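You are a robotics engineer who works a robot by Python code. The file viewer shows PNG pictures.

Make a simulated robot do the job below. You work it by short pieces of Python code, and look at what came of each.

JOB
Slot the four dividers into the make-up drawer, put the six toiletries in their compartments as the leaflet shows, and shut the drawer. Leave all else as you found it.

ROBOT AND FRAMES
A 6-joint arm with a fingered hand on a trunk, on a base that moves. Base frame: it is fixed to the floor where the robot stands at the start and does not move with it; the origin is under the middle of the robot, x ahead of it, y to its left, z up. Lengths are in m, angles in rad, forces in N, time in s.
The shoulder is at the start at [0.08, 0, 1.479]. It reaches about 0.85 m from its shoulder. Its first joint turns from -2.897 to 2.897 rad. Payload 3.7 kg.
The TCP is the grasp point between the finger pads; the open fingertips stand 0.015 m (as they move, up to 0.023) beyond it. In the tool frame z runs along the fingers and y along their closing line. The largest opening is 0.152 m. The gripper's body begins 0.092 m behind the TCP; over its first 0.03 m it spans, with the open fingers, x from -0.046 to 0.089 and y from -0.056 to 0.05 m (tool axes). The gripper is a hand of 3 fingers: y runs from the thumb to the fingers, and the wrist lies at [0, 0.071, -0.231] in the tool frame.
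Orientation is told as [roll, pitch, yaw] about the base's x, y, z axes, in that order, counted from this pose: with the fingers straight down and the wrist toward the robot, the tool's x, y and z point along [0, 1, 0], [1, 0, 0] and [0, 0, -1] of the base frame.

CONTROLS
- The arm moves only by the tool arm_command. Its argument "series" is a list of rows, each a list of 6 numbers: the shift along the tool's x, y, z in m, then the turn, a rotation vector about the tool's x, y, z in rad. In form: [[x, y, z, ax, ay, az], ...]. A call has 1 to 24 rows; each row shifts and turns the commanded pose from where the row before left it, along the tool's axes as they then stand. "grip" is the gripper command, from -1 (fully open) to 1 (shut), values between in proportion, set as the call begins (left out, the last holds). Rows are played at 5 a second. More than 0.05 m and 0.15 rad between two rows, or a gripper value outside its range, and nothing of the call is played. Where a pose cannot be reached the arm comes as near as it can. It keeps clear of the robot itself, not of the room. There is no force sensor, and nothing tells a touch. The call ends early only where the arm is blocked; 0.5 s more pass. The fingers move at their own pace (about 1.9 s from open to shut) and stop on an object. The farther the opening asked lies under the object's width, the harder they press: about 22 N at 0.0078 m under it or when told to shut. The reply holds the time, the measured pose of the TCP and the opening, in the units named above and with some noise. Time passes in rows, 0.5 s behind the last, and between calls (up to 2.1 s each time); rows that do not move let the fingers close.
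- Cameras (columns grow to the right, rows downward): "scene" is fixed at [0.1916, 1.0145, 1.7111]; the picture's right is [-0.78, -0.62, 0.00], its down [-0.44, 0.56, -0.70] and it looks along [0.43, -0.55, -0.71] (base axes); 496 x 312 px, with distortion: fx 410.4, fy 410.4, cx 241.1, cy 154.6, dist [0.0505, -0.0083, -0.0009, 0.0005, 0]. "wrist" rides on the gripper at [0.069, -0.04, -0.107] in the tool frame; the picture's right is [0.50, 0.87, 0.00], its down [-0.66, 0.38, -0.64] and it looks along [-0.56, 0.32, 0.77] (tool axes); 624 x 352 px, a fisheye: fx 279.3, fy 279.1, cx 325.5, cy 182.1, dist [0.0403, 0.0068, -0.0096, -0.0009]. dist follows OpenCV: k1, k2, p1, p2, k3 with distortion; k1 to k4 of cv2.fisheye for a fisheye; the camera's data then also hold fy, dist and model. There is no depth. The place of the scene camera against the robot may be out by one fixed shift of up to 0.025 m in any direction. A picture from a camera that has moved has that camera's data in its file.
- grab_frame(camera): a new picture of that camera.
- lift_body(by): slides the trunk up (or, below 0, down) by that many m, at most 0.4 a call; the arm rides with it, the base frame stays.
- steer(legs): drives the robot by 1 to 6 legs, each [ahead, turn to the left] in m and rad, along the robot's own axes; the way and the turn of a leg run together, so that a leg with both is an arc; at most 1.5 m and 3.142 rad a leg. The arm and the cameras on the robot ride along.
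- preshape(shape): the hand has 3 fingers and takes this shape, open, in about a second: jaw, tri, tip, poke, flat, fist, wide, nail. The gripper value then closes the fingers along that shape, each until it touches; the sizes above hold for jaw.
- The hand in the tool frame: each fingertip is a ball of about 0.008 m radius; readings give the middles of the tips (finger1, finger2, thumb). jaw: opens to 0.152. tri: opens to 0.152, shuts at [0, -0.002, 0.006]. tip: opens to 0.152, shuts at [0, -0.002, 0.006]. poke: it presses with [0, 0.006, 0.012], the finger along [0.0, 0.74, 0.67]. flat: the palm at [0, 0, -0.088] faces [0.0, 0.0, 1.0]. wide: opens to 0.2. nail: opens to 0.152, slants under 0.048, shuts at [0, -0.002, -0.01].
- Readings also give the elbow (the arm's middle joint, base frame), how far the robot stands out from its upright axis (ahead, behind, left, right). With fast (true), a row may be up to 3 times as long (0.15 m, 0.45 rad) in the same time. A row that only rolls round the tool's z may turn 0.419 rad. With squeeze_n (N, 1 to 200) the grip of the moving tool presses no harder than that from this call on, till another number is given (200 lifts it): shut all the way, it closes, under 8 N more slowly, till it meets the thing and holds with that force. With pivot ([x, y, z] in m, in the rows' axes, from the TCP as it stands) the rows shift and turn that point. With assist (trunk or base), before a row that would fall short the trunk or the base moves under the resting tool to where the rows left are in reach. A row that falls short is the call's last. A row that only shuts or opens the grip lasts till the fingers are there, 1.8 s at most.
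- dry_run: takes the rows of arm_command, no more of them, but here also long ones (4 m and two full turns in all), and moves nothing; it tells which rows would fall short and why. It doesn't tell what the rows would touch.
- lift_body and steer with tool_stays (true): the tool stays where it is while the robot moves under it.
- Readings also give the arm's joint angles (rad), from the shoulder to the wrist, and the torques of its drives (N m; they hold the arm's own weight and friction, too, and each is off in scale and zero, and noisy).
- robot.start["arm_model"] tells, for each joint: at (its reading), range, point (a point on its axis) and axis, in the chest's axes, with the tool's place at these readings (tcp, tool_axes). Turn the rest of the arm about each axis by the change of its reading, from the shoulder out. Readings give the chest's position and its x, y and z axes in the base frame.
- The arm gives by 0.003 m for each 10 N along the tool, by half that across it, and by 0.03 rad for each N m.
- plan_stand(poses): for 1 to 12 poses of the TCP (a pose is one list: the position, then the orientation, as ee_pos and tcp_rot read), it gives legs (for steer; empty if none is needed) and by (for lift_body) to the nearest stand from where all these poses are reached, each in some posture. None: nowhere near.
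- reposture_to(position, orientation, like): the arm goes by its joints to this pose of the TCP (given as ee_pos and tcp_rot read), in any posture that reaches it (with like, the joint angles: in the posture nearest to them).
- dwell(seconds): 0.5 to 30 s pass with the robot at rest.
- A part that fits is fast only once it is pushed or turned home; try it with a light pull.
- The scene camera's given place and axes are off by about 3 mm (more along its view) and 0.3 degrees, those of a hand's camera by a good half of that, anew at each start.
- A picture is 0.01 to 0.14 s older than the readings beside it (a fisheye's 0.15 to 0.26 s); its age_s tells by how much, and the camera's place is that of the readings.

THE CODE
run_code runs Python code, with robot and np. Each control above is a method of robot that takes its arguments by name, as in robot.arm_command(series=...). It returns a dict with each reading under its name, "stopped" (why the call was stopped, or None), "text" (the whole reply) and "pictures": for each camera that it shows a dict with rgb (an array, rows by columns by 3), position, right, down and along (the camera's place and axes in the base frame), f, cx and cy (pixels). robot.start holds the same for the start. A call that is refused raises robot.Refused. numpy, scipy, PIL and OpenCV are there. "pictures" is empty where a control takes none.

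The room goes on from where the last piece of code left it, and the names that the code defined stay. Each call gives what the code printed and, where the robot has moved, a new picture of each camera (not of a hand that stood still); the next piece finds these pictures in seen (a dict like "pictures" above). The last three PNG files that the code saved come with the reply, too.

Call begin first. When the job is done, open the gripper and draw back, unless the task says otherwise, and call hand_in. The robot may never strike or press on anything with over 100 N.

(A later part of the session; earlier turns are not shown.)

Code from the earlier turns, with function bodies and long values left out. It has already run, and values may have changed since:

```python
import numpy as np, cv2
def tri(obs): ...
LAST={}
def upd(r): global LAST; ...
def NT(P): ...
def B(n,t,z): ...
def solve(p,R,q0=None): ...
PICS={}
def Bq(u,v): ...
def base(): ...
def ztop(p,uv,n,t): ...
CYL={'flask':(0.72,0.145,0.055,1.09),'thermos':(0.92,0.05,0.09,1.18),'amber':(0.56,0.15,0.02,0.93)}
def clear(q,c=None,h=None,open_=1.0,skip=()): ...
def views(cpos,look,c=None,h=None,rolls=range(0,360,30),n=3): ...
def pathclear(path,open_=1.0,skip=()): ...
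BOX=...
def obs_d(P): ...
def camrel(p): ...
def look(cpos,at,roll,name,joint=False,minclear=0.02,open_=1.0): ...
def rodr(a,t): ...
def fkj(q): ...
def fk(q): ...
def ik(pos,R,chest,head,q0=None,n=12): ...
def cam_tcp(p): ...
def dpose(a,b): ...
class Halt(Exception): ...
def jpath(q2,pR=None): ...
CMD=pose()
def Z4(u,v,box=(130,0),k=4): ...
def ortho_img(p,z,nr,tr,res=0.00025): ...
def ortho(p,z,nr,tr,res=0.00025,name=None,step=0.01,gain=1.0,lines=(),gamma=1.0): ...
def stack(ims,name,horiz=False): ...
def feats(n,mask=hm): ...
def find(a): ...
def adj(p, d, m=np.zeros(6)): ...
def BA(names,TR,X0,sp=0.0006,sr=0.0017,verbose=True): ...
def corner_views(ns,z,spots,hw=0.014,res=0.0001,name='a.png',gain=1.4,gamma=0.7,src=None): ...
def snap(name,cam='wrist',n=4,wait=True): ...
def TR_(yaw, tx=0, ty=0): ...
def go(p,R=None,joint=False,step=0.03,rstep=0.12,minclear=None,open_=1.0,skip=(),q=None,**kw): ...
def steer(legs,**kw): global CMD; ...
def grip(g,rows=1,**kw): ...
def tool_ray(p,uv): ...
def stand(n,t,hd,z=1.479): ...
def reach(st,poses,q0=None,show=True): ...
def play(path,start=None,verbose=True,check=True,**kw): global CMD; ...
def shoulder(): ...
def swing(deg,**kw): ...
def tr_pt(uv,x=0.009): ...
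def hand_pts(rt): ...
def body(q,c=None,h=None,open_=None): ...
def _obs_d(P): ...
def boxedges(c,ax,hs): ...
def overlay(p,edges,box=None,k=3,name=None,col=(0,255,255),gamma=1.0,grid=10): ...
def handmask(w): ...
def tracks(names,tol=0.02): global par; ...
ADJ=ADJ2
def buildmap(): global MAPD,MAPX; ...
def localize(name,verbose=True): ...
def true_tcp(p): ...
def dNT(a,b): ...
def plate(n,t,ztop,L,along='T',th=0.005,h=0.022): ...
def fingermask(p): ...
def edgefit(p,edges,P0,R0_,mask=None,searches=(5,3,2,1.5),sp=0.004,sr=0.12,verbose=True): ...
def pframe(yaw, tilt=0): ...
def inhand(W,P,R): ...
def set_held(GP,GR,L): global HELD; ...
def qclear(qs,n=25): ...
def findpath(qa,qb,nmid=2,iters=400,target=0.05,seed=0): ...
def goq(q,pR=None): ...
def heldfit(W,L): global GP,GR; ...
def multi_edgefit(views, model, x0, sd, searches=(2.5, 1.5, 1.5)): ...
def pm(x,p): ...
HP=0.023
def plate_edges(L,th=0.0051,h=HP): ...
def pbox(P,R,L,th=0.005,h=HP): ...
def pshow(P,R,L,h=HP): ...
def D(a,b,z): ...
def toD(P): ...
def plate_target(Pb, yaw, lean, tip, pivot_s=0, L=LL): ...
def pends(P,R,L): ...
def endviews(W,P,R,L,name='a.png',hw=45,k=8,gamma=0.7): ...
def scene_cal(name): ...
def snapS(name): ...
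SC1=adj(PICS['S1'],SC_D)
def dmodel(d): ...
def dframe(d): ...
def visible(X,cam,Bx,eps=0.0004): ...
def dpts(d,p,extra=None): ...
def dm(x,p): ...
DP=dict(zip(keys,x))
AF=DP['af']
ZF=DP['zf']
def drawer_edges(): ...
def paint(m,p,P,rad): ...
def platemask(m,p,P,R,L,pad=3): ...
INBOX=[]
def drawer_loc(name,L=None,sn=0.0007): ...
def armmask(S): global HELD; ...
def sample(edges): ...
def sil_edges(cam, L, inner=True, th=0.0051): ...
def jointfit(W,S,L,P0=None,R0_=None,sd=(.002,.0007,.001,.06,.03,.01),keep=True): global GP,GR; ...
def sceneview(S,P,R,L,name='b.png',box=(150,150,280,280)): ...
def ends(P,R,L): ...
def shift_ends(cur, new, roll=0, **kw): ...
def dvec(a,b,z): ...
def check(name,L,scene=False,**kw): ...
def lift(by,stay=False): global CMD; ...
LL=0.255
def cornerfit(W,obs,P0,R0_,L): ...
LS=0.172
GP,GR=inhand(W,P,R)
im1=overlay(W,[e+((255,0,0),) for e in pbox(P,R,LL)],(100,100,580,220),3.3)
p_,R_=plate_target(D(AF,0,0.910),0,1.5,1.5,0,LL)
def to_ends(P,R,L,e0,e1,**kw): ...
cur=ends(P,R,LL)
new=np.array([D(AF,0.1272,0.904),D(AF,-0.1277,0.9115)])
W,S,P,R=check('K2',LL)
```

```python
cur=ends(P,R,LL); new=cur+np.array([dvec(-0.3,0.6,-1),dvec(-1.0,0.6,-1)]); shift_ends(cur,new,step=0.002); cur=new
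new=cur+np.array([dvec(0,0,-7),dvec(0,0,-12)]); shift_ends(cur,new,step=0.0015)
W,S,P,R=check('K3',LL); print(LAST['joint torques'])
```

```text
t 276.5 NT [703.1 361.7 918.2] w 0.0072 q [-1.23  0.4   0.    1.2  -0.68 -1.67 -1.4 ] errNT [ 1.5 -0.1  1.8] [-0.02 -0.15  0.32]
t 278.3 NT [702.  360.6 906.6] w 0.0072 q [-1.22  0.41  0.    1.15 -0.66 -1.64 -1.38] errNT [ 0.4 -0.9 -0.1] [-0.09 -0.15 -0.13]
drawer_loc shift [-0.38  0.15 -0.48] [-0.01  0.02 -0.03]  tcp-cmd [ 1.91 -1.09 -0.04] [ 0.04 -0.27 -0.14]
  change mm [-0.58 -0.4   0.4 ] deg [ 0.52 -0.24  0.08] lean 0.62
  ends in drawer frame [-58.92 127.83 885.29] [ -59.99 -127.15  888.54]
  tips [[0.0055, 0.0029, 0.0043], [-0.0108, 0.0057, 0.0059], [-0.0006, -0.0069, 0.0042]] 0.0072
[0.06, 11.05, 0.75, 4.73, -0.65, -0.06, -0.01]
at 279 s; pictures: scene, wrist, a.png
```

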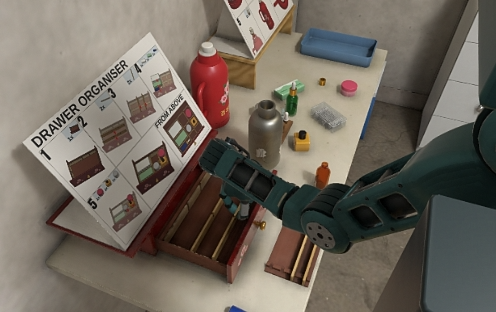

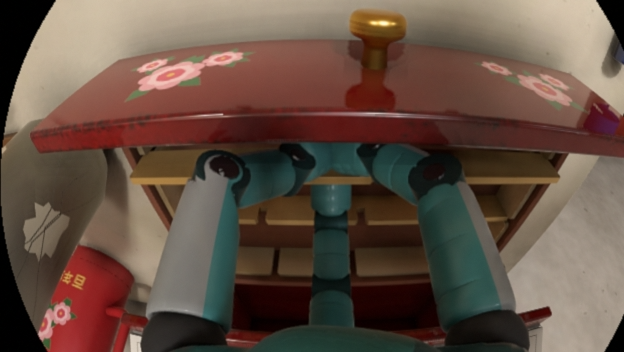

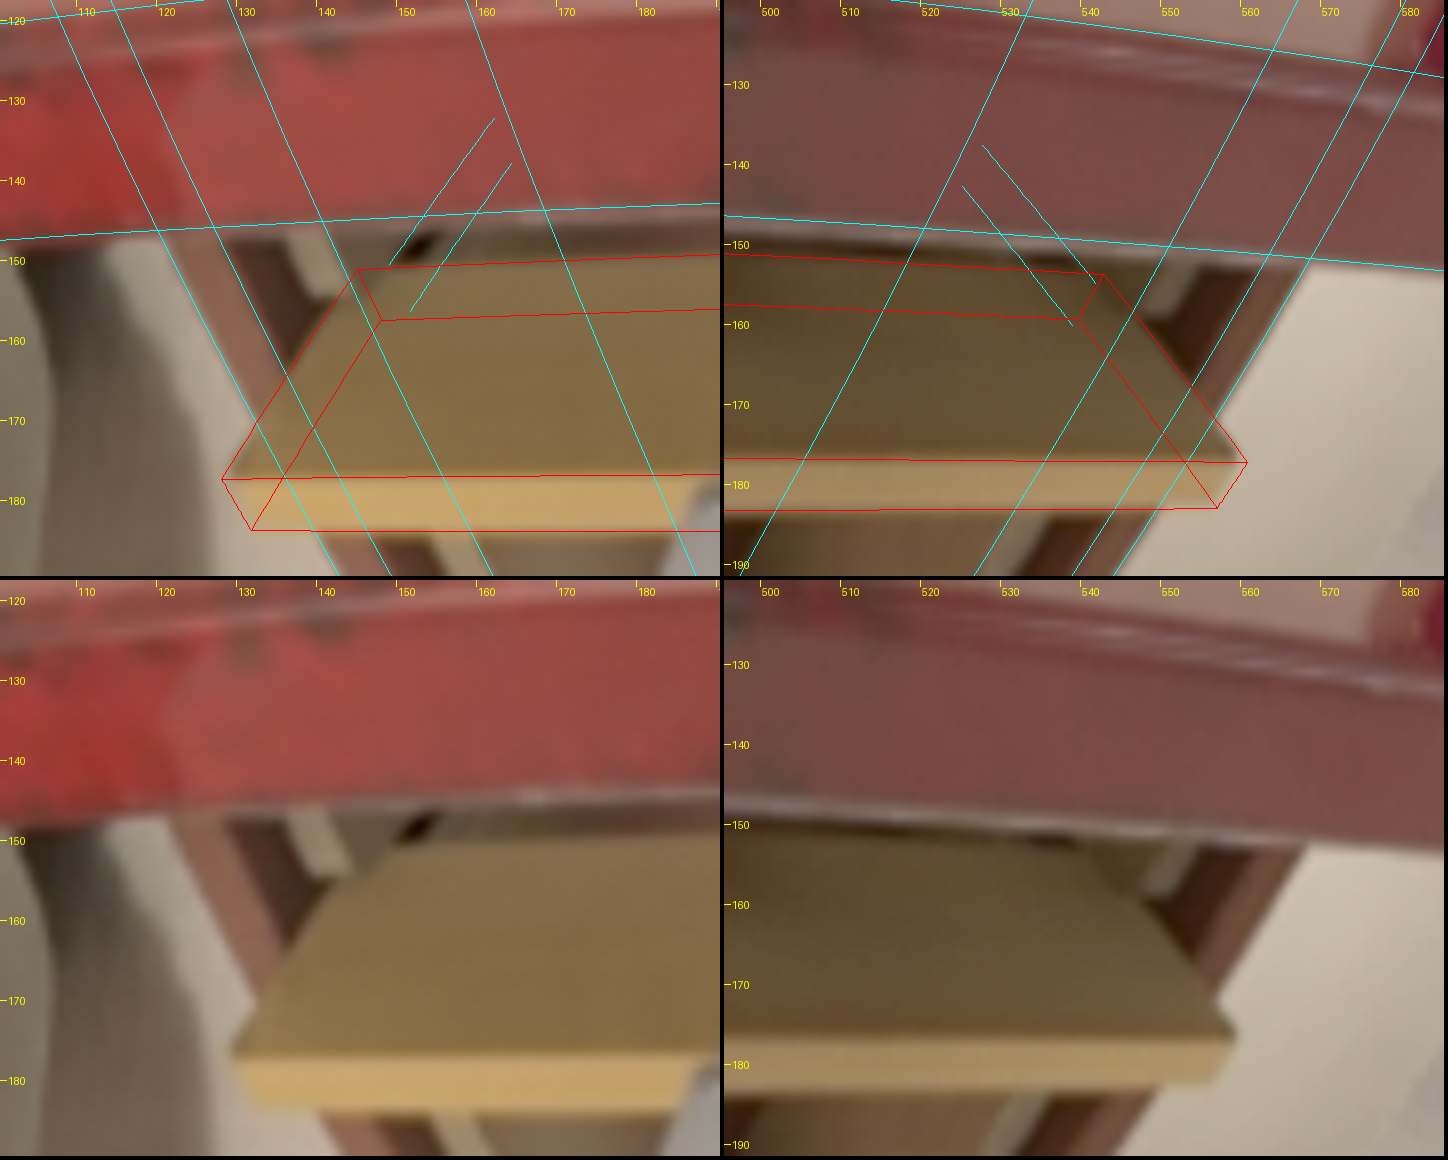

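```python
cur=ends(P,R,LL); new=cur+np.array([dvec(-0.2,0,-6),dvec(0,0,-8.5)]); shift_ends(cur,new,step=0.0015)
grip(0.8,rows=4); HELD=None
upd(robot.dwell(seconds=0.5))
go(CMD[0]+[0,0,0.03],step=0.008)
go(B(0.72,0.37,0.965),TR_(70),step=0.015)
INBOX.append((AF-0.0025,AF+0.0025,-0.128,0.128,ZF,ZF+HP))
snap('K4'); W=drawer_loc('K4',sn=0.002)
E=drawer_edges()+[e+((255,0,0),) for a in(0,AF) for e in pbox(D(a,0,ZF+HP),pframe(0),LL)]
stack([overlay(W,E,(100,20,580,240),3.3,gamma=0.7),overlay(W,[],(100,20,580,240),3.3,gamma=0.7)],'a.png')
```

```text
t 280.1 NT [702.4 361.1 900.8] w 0.0072 q [-1.22  0.42  0.    1.1  -0.65 -1.62 -1.37] errNT [ 0.9 -0.2  1.5] [-0.25  0.22 -0.21]
grip 0.8 w 0.0161 [[0.0144, 0.0079, 0.0059], [-0.0138, 0.0084, 0.0067], [0.0002, -0.0161, 0.0048]] None
t 283.0 NT [703.3 361.3 931.3] w 0.016 q [-1.22  0.41  0.    1.24 -0.66 -1.71 -1.44] errNT [1.8 0.1 2. ] [-0.28  0.04 -0.22]
t 284.1 NT [719.  369.7 966.2] w 0.016 q [-1.27  0.46  0.    1.29 -0.71 -1.75 -1.63] errNT [-1.  -0.2  1.2] [-0.01  0.13 -0.08]
drawer_loc shift [ 0.68 -0.29 -0.83] [-0.09  0.12  0.05]  tcp-cmd [ 1.03 -0.48  0.27] [-0.1   0.15  0.05]
at 285 s; pictures: scene, wrist, a.png
```

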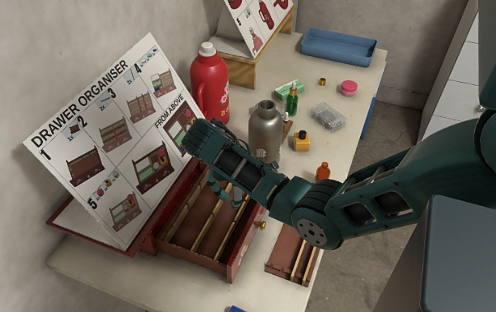

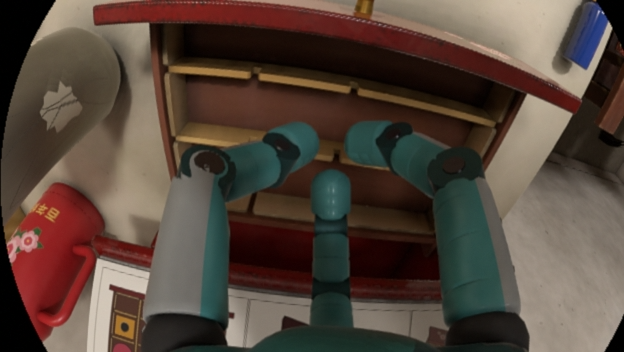

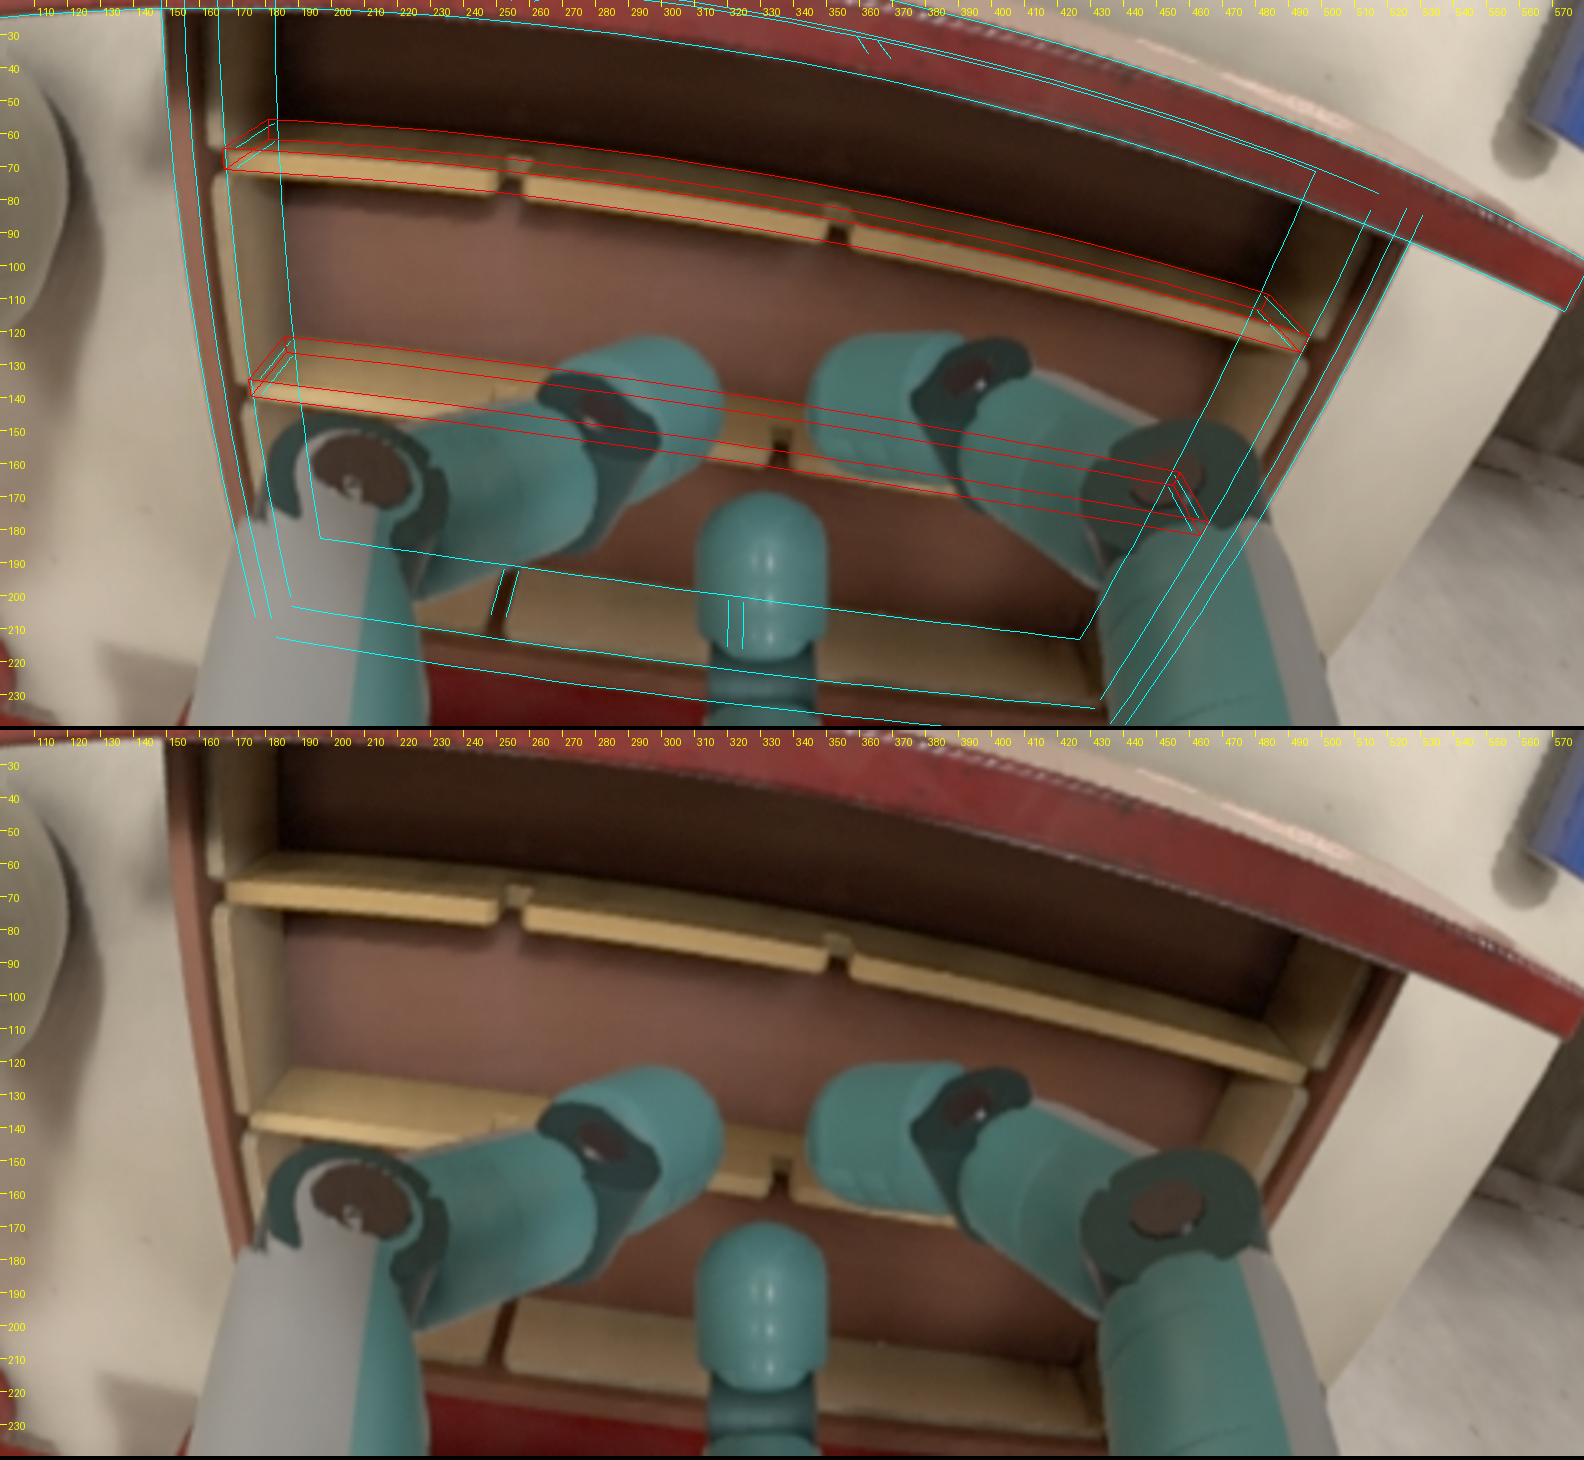

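```python
def ring(n,t,r,z,k=24):
    P=[B(n+r*np.cos(a),t+r*np.sin(a),z) for a in np.linspace(0,2*np.pi,k+1)]; return list(zip(P[:-1],P[1:]))
print(NT(tri([(ADJ['W3'],(150+985/4,555/4)),(ADJ['W4'],(78,217)),(SC1,(266,104.5))])[0]))
prof=[(0.045,0.85),(0.045,0.92),(0.045,0.99),(0.036,1.015),(0.02,1.03),(0.02,1.055)]
E=[e for r_,z in prof for e in ring(0.715,0.146,r_,z)]
stack([overlay(SC1,E,(230,85,300,185),7),overlay(ADJ['W3'],E,(310,100,450,240),5),overlay(ADJ['W1'],E,(380,170,600,340),3.5)],'a.png',True)
```

```text
[0.718  0.1491 1.0736]
at 285 s; pictures: a.png
```

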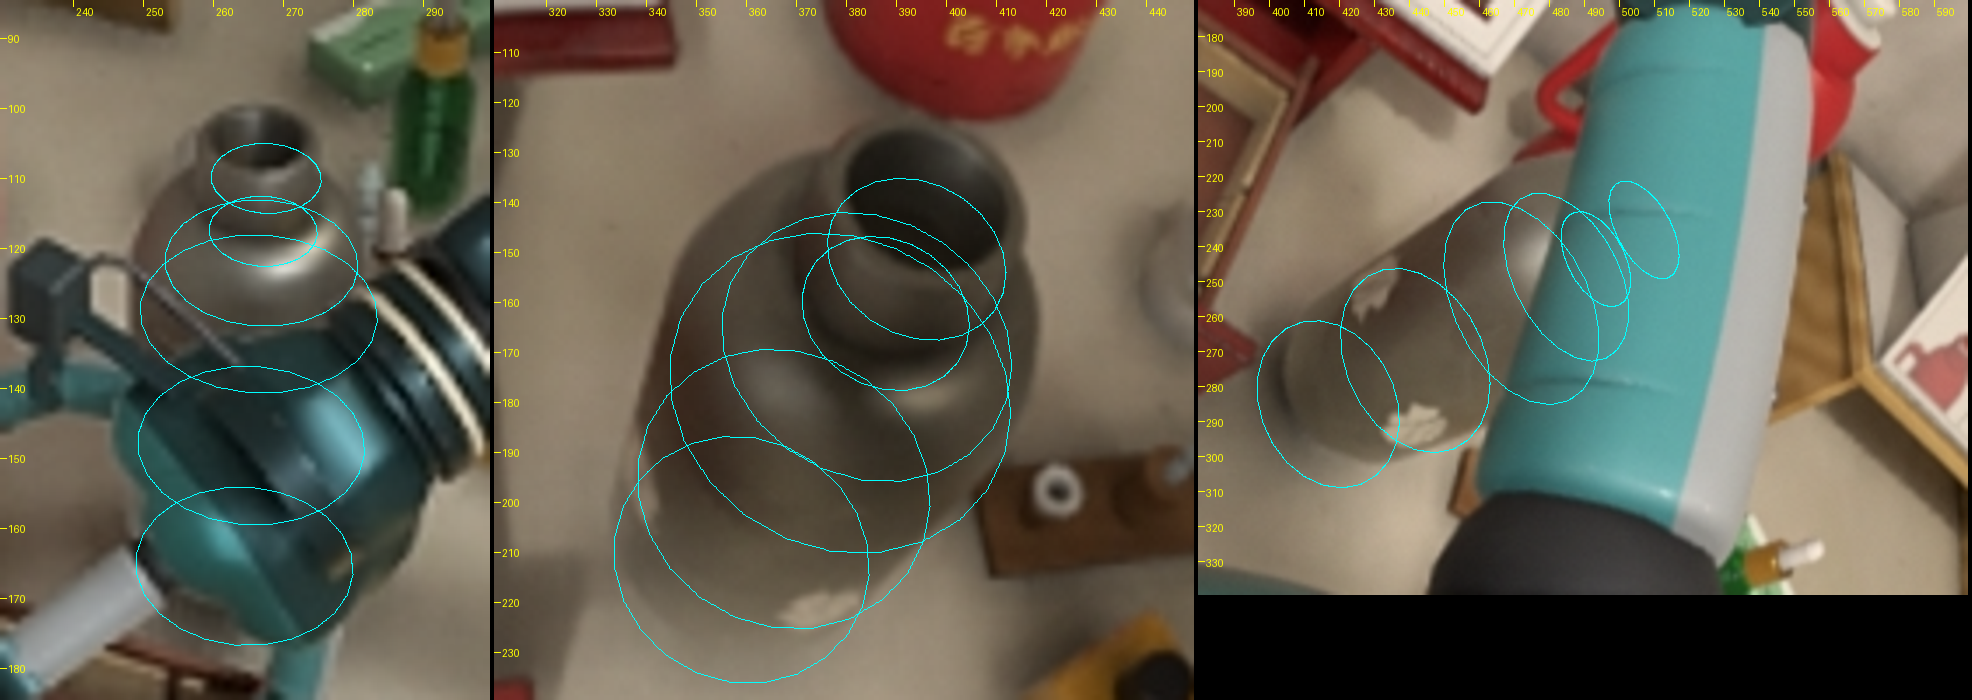

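```python
CYL['flask']=(0.718,0.149,0.046,1.03); CYL['neck']=(0.718,0.149,0.024,1.076); CYL['amber']=(0.56,0.16,0.02,0.935)
BOX['rack']=(0.495,0.54,0.29,0.465,0.879)
grip(0.75)
go(B(0.70,0.38,0.98),TR_(74),step=0.015,minclear=0.003)
go(B(0.57,0.39,0.98),TR_(74),step=0.02,minclear=0.003)
go(B(0.5315,0.393,0.93),TR_(62),minclear=0.003)
go(B(0.5315,0.393,0.90),TR_(60),step=0.015)
snap('H4'); W=localize('H4'); print(dNT(true_tcp(W),CMD))
P,R=edgefit(W,plate_edges(LS),B(0.5352,0.3776,0.878),pframe(0),fingermask(W),sp=0.002,sr=0.02); pshow(P,R,LS)
P1,R1=edgefit(W,plate_edges(LS),B(0.5084,0.3776,0.878),pframe(0),fingermask(W),sp=0.002,sr=0.02); pshow(P1,R1,LS)
overlay(W,[e+((255,0,0),) for e in pbox(P,R,LS)],(80,40,560,220),3.3,'a.png')
```

```text
grip 0.75 w 0.0193 [[0.0153, 0.009, 0.0062], [-0.0145, 0.0098, 0.0063], [0.0, -0.0182, 0.0056]] None
t 285.9 NT [699.8 379.4 981.8] w 0.0193 q [-1.28  0.37  0.    1.48 -0.72 -1.79 -1.74] errNT [-0.2 -0.6  1.8] [-0.25 -0.04  0.04]
t 287.8 NT [571.2 390.5 980.2] w 0.0193 q [-1.2   0.01  0.    1.98 -0.73 -1.84 -1.9 ] errNT [1.2 0.5 0.2] [-0.24  0.01  0.04]
t 289.0 NT [530.9 391.6 931.2] w 0.0193 q [-1.16 -0.08  0.    1.88 -0.72 -1.81 -1.65] errNT [-0.6 -1.4  1.2] [0.   0.   0.24]
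t 289.8 NT [531.6 392.7 900.5] w 0.0193 q [-1.16 -0.08  0.    1.77 -0.7  -1.74 -1.55] errNT [ 0.1 -0.3  0.5] [0.04 0.18 0.24]
loc H4 7 inl 4 shift [-0.57  0.64 -0.39] sig [0.32 0.34 0.3 ]
(array([ 0.78, -0.5 ,  0.03]), array([0.05, 0.1 , 0.2 ]))
edgefit n 52 medres 0.11 inl 48
  top centre [534.77 378.2  878.35] bottom ends [535.6  464.12 855.08] [534.32 292.12 855.63] lean(far+) deg -0.47
edgefit n 140 medres 0.13 inl 127
  top centre [507.94 377.94 878.29] bottom ends [508.31 464.03 855.63] [507.55 292.03 854.95] lean(far+) deg 0.03
at 290 s; pictures: scene, wrist, a.png
```

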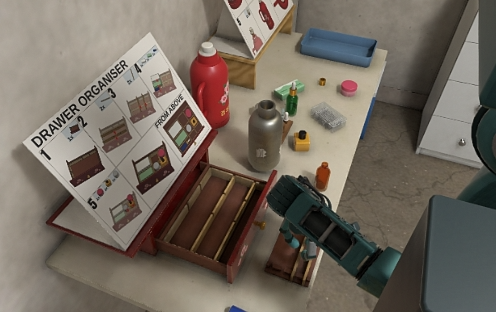

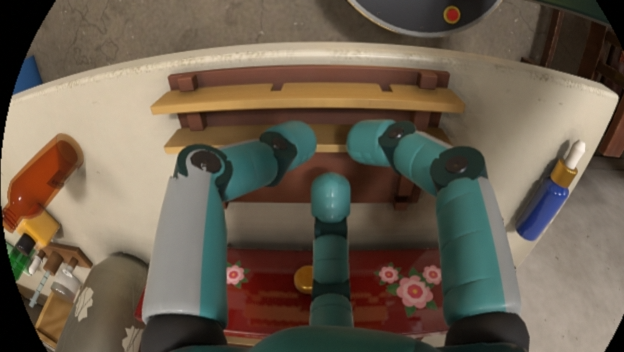

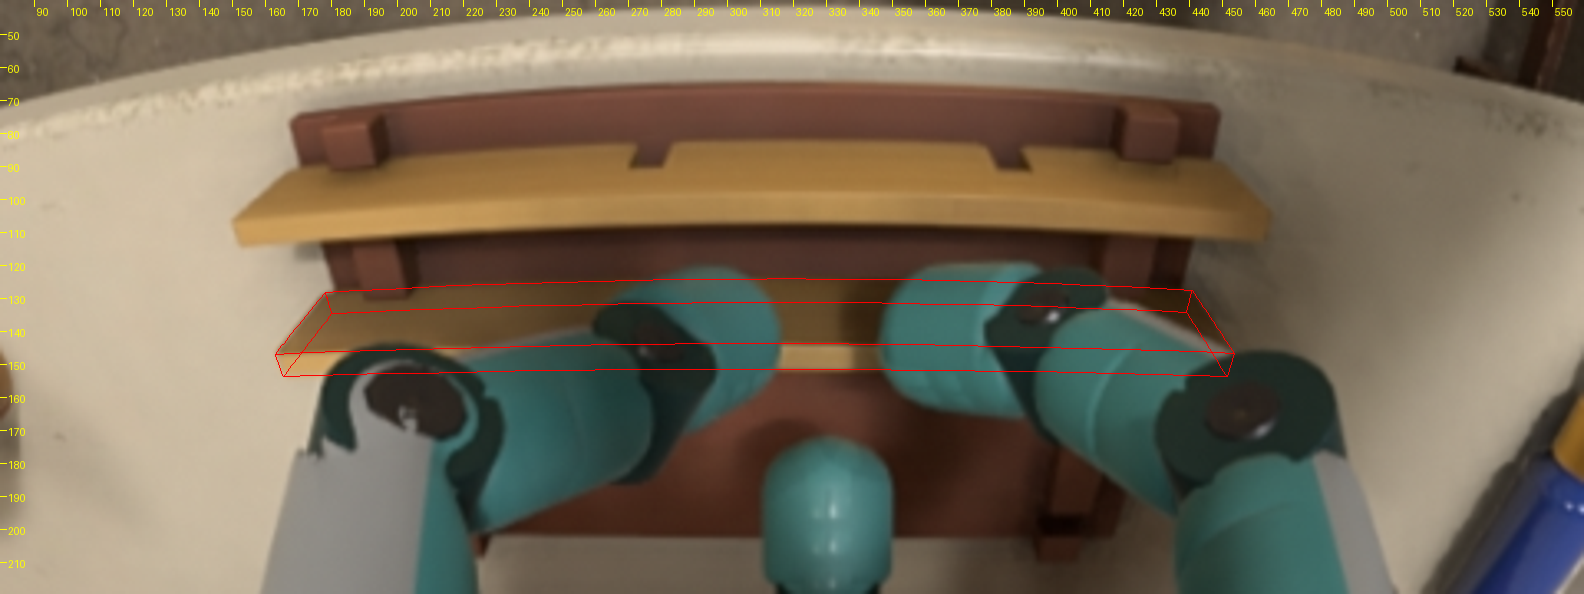

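```python
def pick_short(n0,t0=0.385):
    global GP,GR
    go(B(n0-0.0042,t0,0.898),TR_(60),step=0.01)
    go(B(n0-0.0042,t0,0.876),TR_(60),step=0.005)
    grip(1.0,squeeze_n=5)
    go(B(n0-0.0052,t0,0.876),TR_(60),step=0.001)
    grip(1.0,squeeze_n=16,rows=4)
    W=snap('Gs'); print(dNT(true_tcp(W),CMD),LAST['fingertips'],LAST['gripper_width'])
    P,R=edgefit(W,plate_edges(LS),B(n0,0.378,0.878),pframe(0,3),fingermask(W),sp=0.002,sr=0.05); pshow(P,R,LS)
    GP,GR=inhand(W,P,R); print(GP*1000)
    im1=overlay(W,[e+((255,0,0),) for e in pbox(P,R,LS)],(100,60,580,220),3.3)
    go(CMD[0]+[0,0,0.007],step=0.002)
    W=snap('Gs2'); P,R=heldfit(W,LS); print(LAST['fingertips'],LAST['gripper_width'])
    stack([im1,overlay(W,[e+((255,0,0),) for e in pbox(P,R,LS)],(100,60,580,220),3.3)],'a.png')
pick_short(0.535)
```

```text
t 290.9 NT [529.6 384.1 898. ] w 0.0193 q [-1.13 -0.07  0.    1.76 -0.7  -1.72 -1.57] errNT [-1.2 -0.9  0. ] [0.06 0.1  0.12]
t 292.4 NT [531.7 383.8 877.6] w 0.0193 q [-1.13 -0.07  0.    1.67 -0.7  -1.66 -1.52] errNT [ 0.9 -1.2  1.6] [-0.04  0.16  0.24]
grip 1.0 w 0.0044 [[0.008, 0.0034, 0.0074], [-0.0132, 0.0072, 0.0069], [0.0005, -0.0121, 0.0069]] None
t 294.0 NT [530.7 384.9 876.8] w 0.0029 q [-1.12 -0.07  0.    1.67 -0.7  -1.66 -1.52] errNT [ 0.8 -0.   0.8] [-0.04  0.16  0.24]
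grip 1.0 w 0.0036 [[0.0063, 0.0023, 0.0053], [-0.0104, 0.0054, 0.0059], [0.0006, -0.0067, 0.0052]] None
(array([ 1.03, -0.73,  0.44]), array([-0.01,  0.15,  0.18])) [[0.0063, 0.0023, 0.0053], [-0.0104, 0.0054, 0.0059], [0.0006, -0.0067, 0.0052]] 0.0036
edgefit n 48 medres 0.08 inl 41
  top centre [535.83 377.56 879.24] bottom ends [534.95 463.41 855.71] [533.35 291.43 856.89] lean(far+) deg 4.19
[-7.6917 -3.2922 -2.8106]
t 296.5 NT [530.1 383.8 883.4] w 0.0036 q [-1.13 -0.07  0.    1.7  -0.7  -1.68 -1.53] errNT [ 0.3 -1.1  0.4] [-0.04  0.16  0.24]
edgefit n 55 medres 0.1 inl 47
  top centre [535.82 378.44 886.19] bottom ends [534.99 464.3  862.67] [532.92 292.31 863.86] lean(far+) deg 4.66
  in-hand change mm [0.07 0.05 0.12] deg [-0.44 -0.04 -0.24]
[[0.0063, 0.0023, 0.0053], [-0.0104, 0.0054, 0.0059], [0.0006, -0.0067, 0.0052]] 0.0036
at 297 s; pictures: scene, wrist, a.png
```

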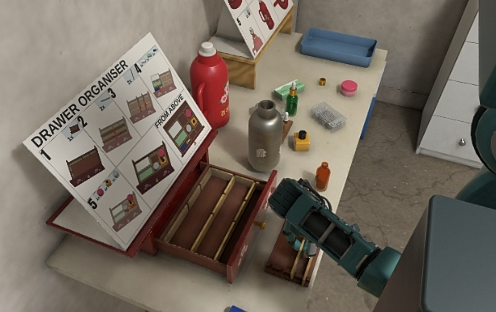

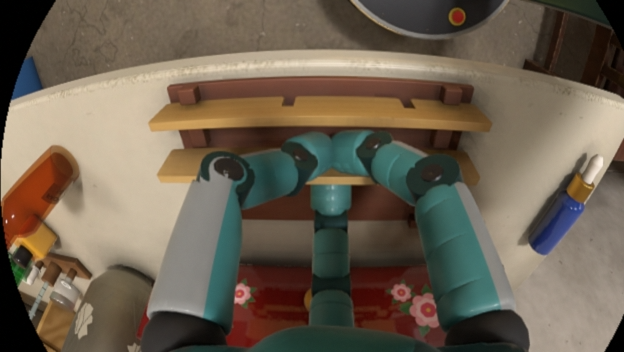

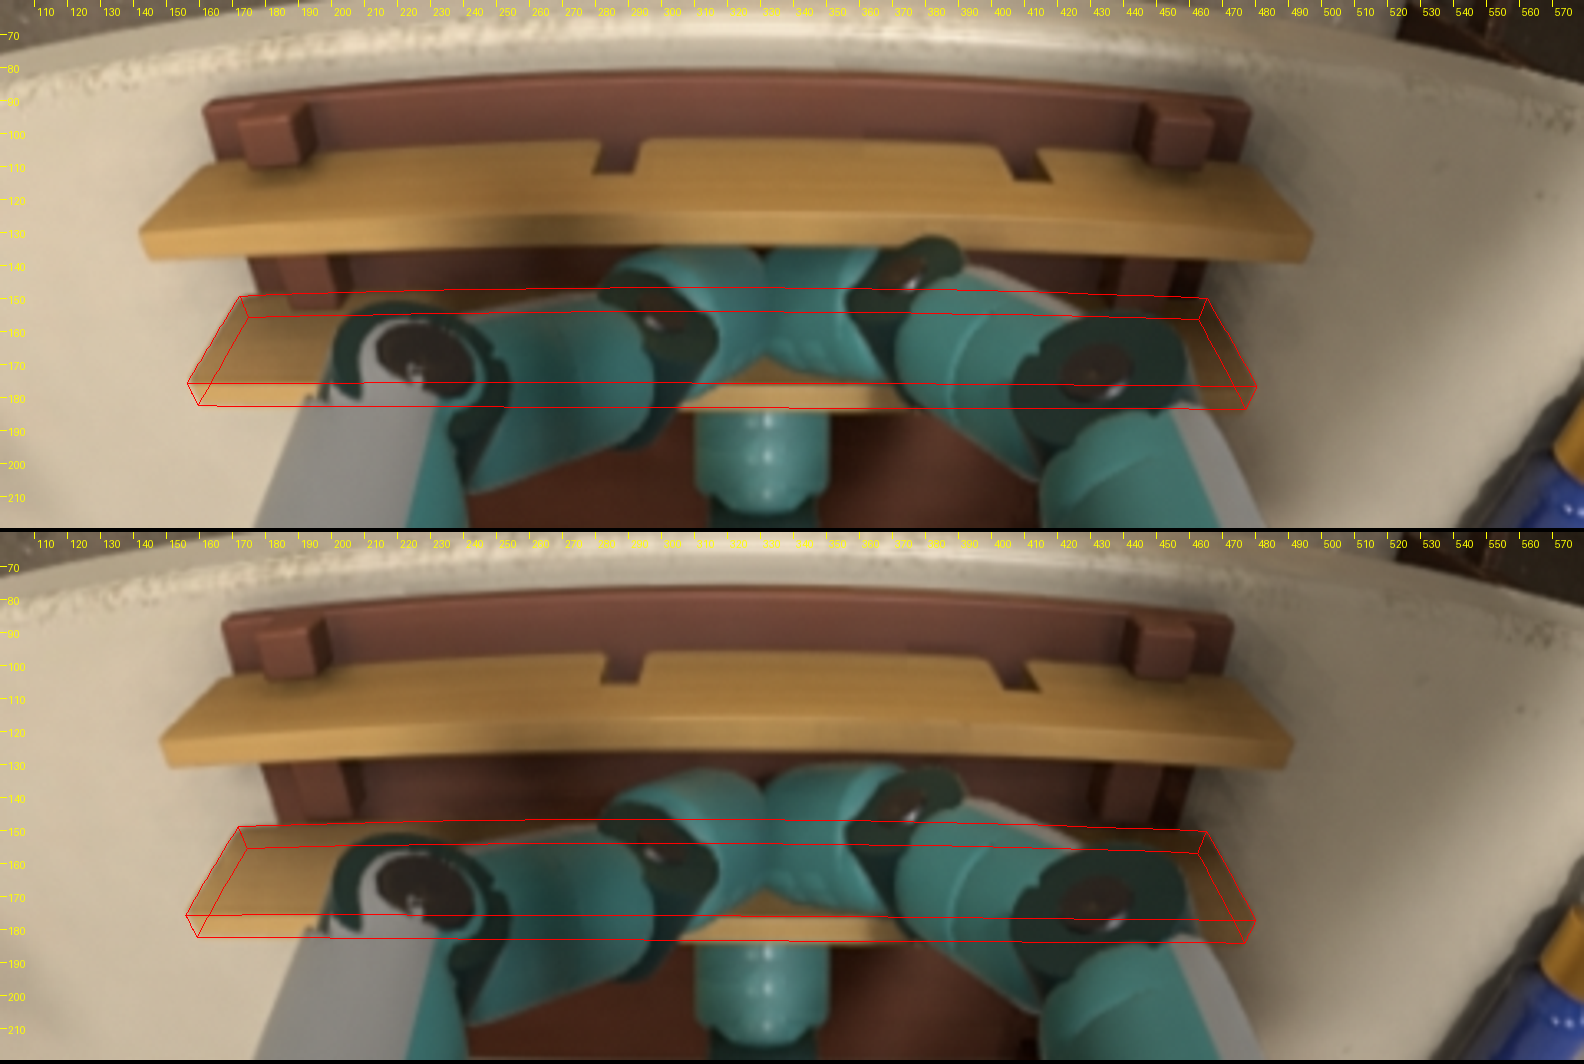

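```python
go(B(0.53,0.385,0.90),TR_(60),step=0.004)
set_held(GP,GR,LS)
go(B(0.535,0.385,0.94),TR_(62),step=0.012,minclear=0.003)
go(B(0.56,0.39,0.99),TR_(80),step=0.015,minclear=0.003)
go(B(0.72,0.38,1.0),TR_(130),step=0.02,minclear=0.01)
steer([[0.15,0]],tool_stays=True)
print(NT(pframe(90)[:,0]))
p_,R_=plate_target(D(-0.0144+0.004,DP['b2'],0.907),90,1.5,1.5,0,LS); q=solve(p_,R_); print(NT(p_),np.degrees(np.arccos(-R_[2,2])),q,clear(q,skip=('drawer','front')))
for dz in (-0.02,-0.035): q=solve(p_+[0,0,dz],R_); print(np.round(q,2),clear(q,skip=('drawer','front')))
```

```text
t 298.4 NT [531.3 384.5 900.3] w 0.0036 q [-1.13 -0.07  0.    1.76 -0.71 -1.73 -1.57] errNT [ 1.3 -0.6  0.3] [-0.04  0.16  0.24]
t 299.6 NT [535.8 384.8 940.5] w 0.0036 q [-1.14 -0.06  0.    1.9  -0.73 -1.82 -1.69] errNT [ 0.8 -0.2  0.5] [-0.15  0.09  0.24]
t 300.9 NT [558.8 391.3 991.2] w 0.0036 q [-1.18 -0.03  0.    2.07 -0.71 -1.8  -2.02] errNT [-1.2  1.4  1.2] [-0.13 -0.1   0.35]
t 303.0 NT [ 721.4  379.2 1001.2] w 0.0036 q [-1.22  0.27  0.    1.71 -0.34 -1.38 -2.64] errNT [ 1.3 -0.8  1.2] [ 0.04  0.04 -0.09]
base NT [0.319 0.488] head(table) deg -88.8 chest [0.317  0.4906 1.4769] tcp [0.7199 0.3817 1.0015]
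[-1.62  0.21  0.    1.81 -0.55 -1.56 -2.32]
[ 1.     -0.0056  0.    ]
[0.7498 0.3099 0.9267] 3.1523592258572424 [-1.3409  0.2234  0.      1.5023 -0.1766 -1.0563 -2.7806] ('cab', 0.003)
[-1.34  0.22  0.    1.42 -0.19 -0.98 -2.76] ('cab', 0.003)
[-1.34  0.23  0.    1.36 -0.19 -0.92 -2.75] ('cab', 0.003)
at 307 s; pictures: scene, wrist
```

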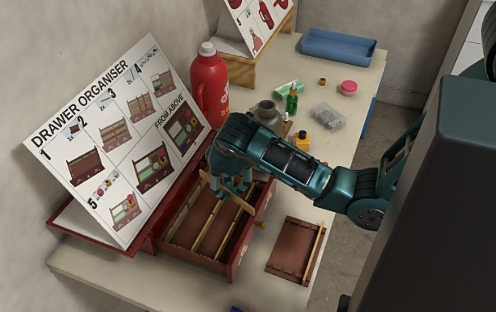

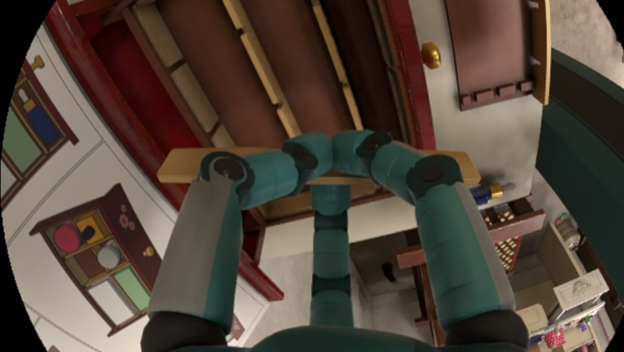

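```python
go(p_+[0,0,0.058],R_,step=0.015,minclear=0.003)
W,S,P,R=check('M1',LS,sn=0.0015)
```

```text
t 309.0 NT [749.7 310.2 984.9] w 0.0036 q [-1.34  0.24  0.    1.7  -0.16 -1.26 -2.82] errNT [-0.   0.2  0.2] [ 0.01  0.04 -0.22]
drawer_loc shift [ 0.78 -1.11  0.02] [0.04 0.02 0.08]  tcp-cmd [ 0.82 -0.8  -0.65] [ 0.04 -0.   -0.2 ]
  change mm [ 0.54 -0.04  0.42] deg [-1.17  0.61  0.11] lean 2.63
  ends in drawer frame [-95.2  -62.99 963.38] [ 76.78 -63.33 966.05]
  tips [[0.0063, 0.0023, 0.0053], [-0.0104, 0.0054, 0.0059], [0.0006, -0.0067, 0.0052]] 0.0036
at 310 s; pictures: scene, wrist, a.png
```

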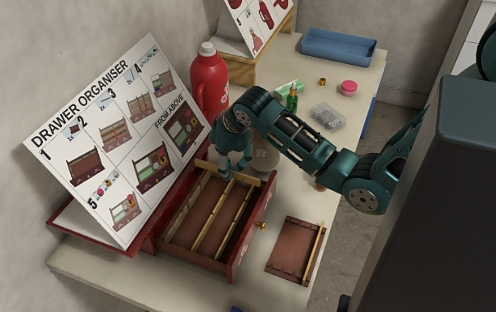

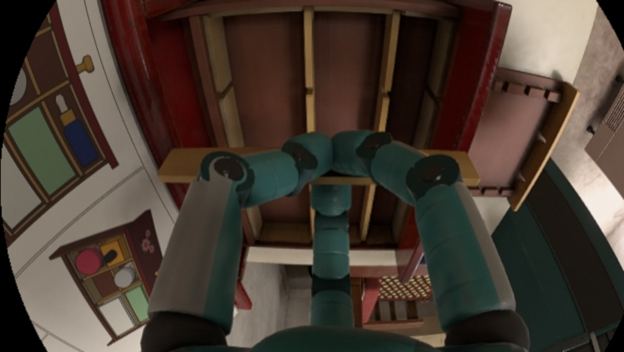

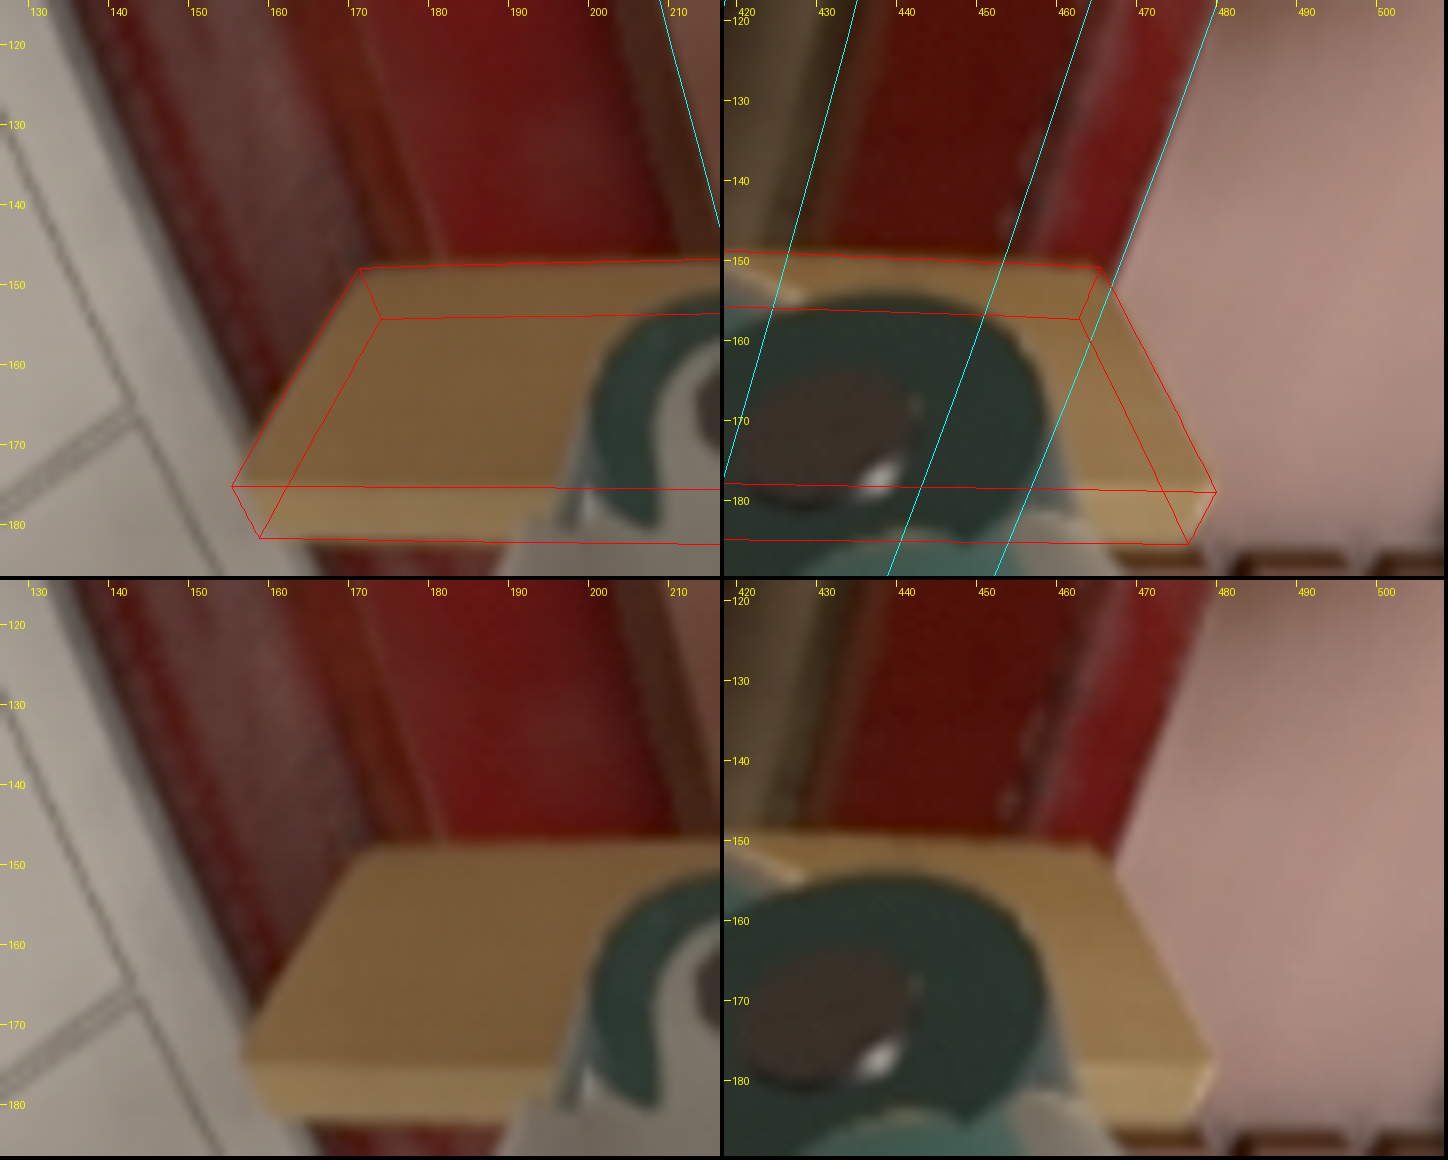

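```python
B2=DP['b2']; B1=DP['b1']
cur=ends(P,R,LS); new=np.array([D(-0.0975,B2,0.9635),D(0.0745,B2,0.9665)]); shift_ends(cur,new,roll=1,step=0.003)
go(CMD[0]+[0,0,-0.060],step=0.008)
W,S,P,R=check('M2',LS,sn=0.0015); sceneview(S,P,R,LS,box=(170,140,290,250))
ortho(PICS['K4'],0.8895,(0.695,0.78),(0.29,0.41),res=0.0001,name='c.png',gamma=0.7,step=0.005,lines=[[tuple(NT(D(-0.08,b,0))[:2]),tuple(NT(D(0.02,b,0))[:2])] for b in(B1,B2)])
```

```text
t 310.2 NT [747.3 310.2 983. ] w 0.0036 q [-1.33  0.24  0.    1.7  -0.13 -1.27 -2.83] errNT [-0.2 -0.5 -1.9] [ 0.02 -0.03  0.04]
t 312.1 NT [746.1 310.7 922.5] w 0.0036 q [-1.33  0.21  0.    1.5  -0.15 -1.05 -2.79] errNT [-1.4 -0.  -2.4] [0.08 0.07 0.04]
drawer_loc shift [1.33 0.28 0.11] [-0.2  -0.04 -0.05]  tcp-cmd [ 0.26 -0.21 -2.13] [-0.06  0.13  0.12]
  change mm [ 0.4  -0.05  0.15] deg [0.63 0.18 0.18] lean 1.11
  ends in drawer frame [-97.77 -62.02 902.6 ] [ 74.21 -60.55 904.67]
  tips [[0.0063, 0.0023, 0.0053], [-0.0104, 0.0054, 0.0059], [0.0006, -0.0067, 0.0052]] 0.0036
at 313 s; pictures: scene, wrist, a.png, b.png, c.png
```

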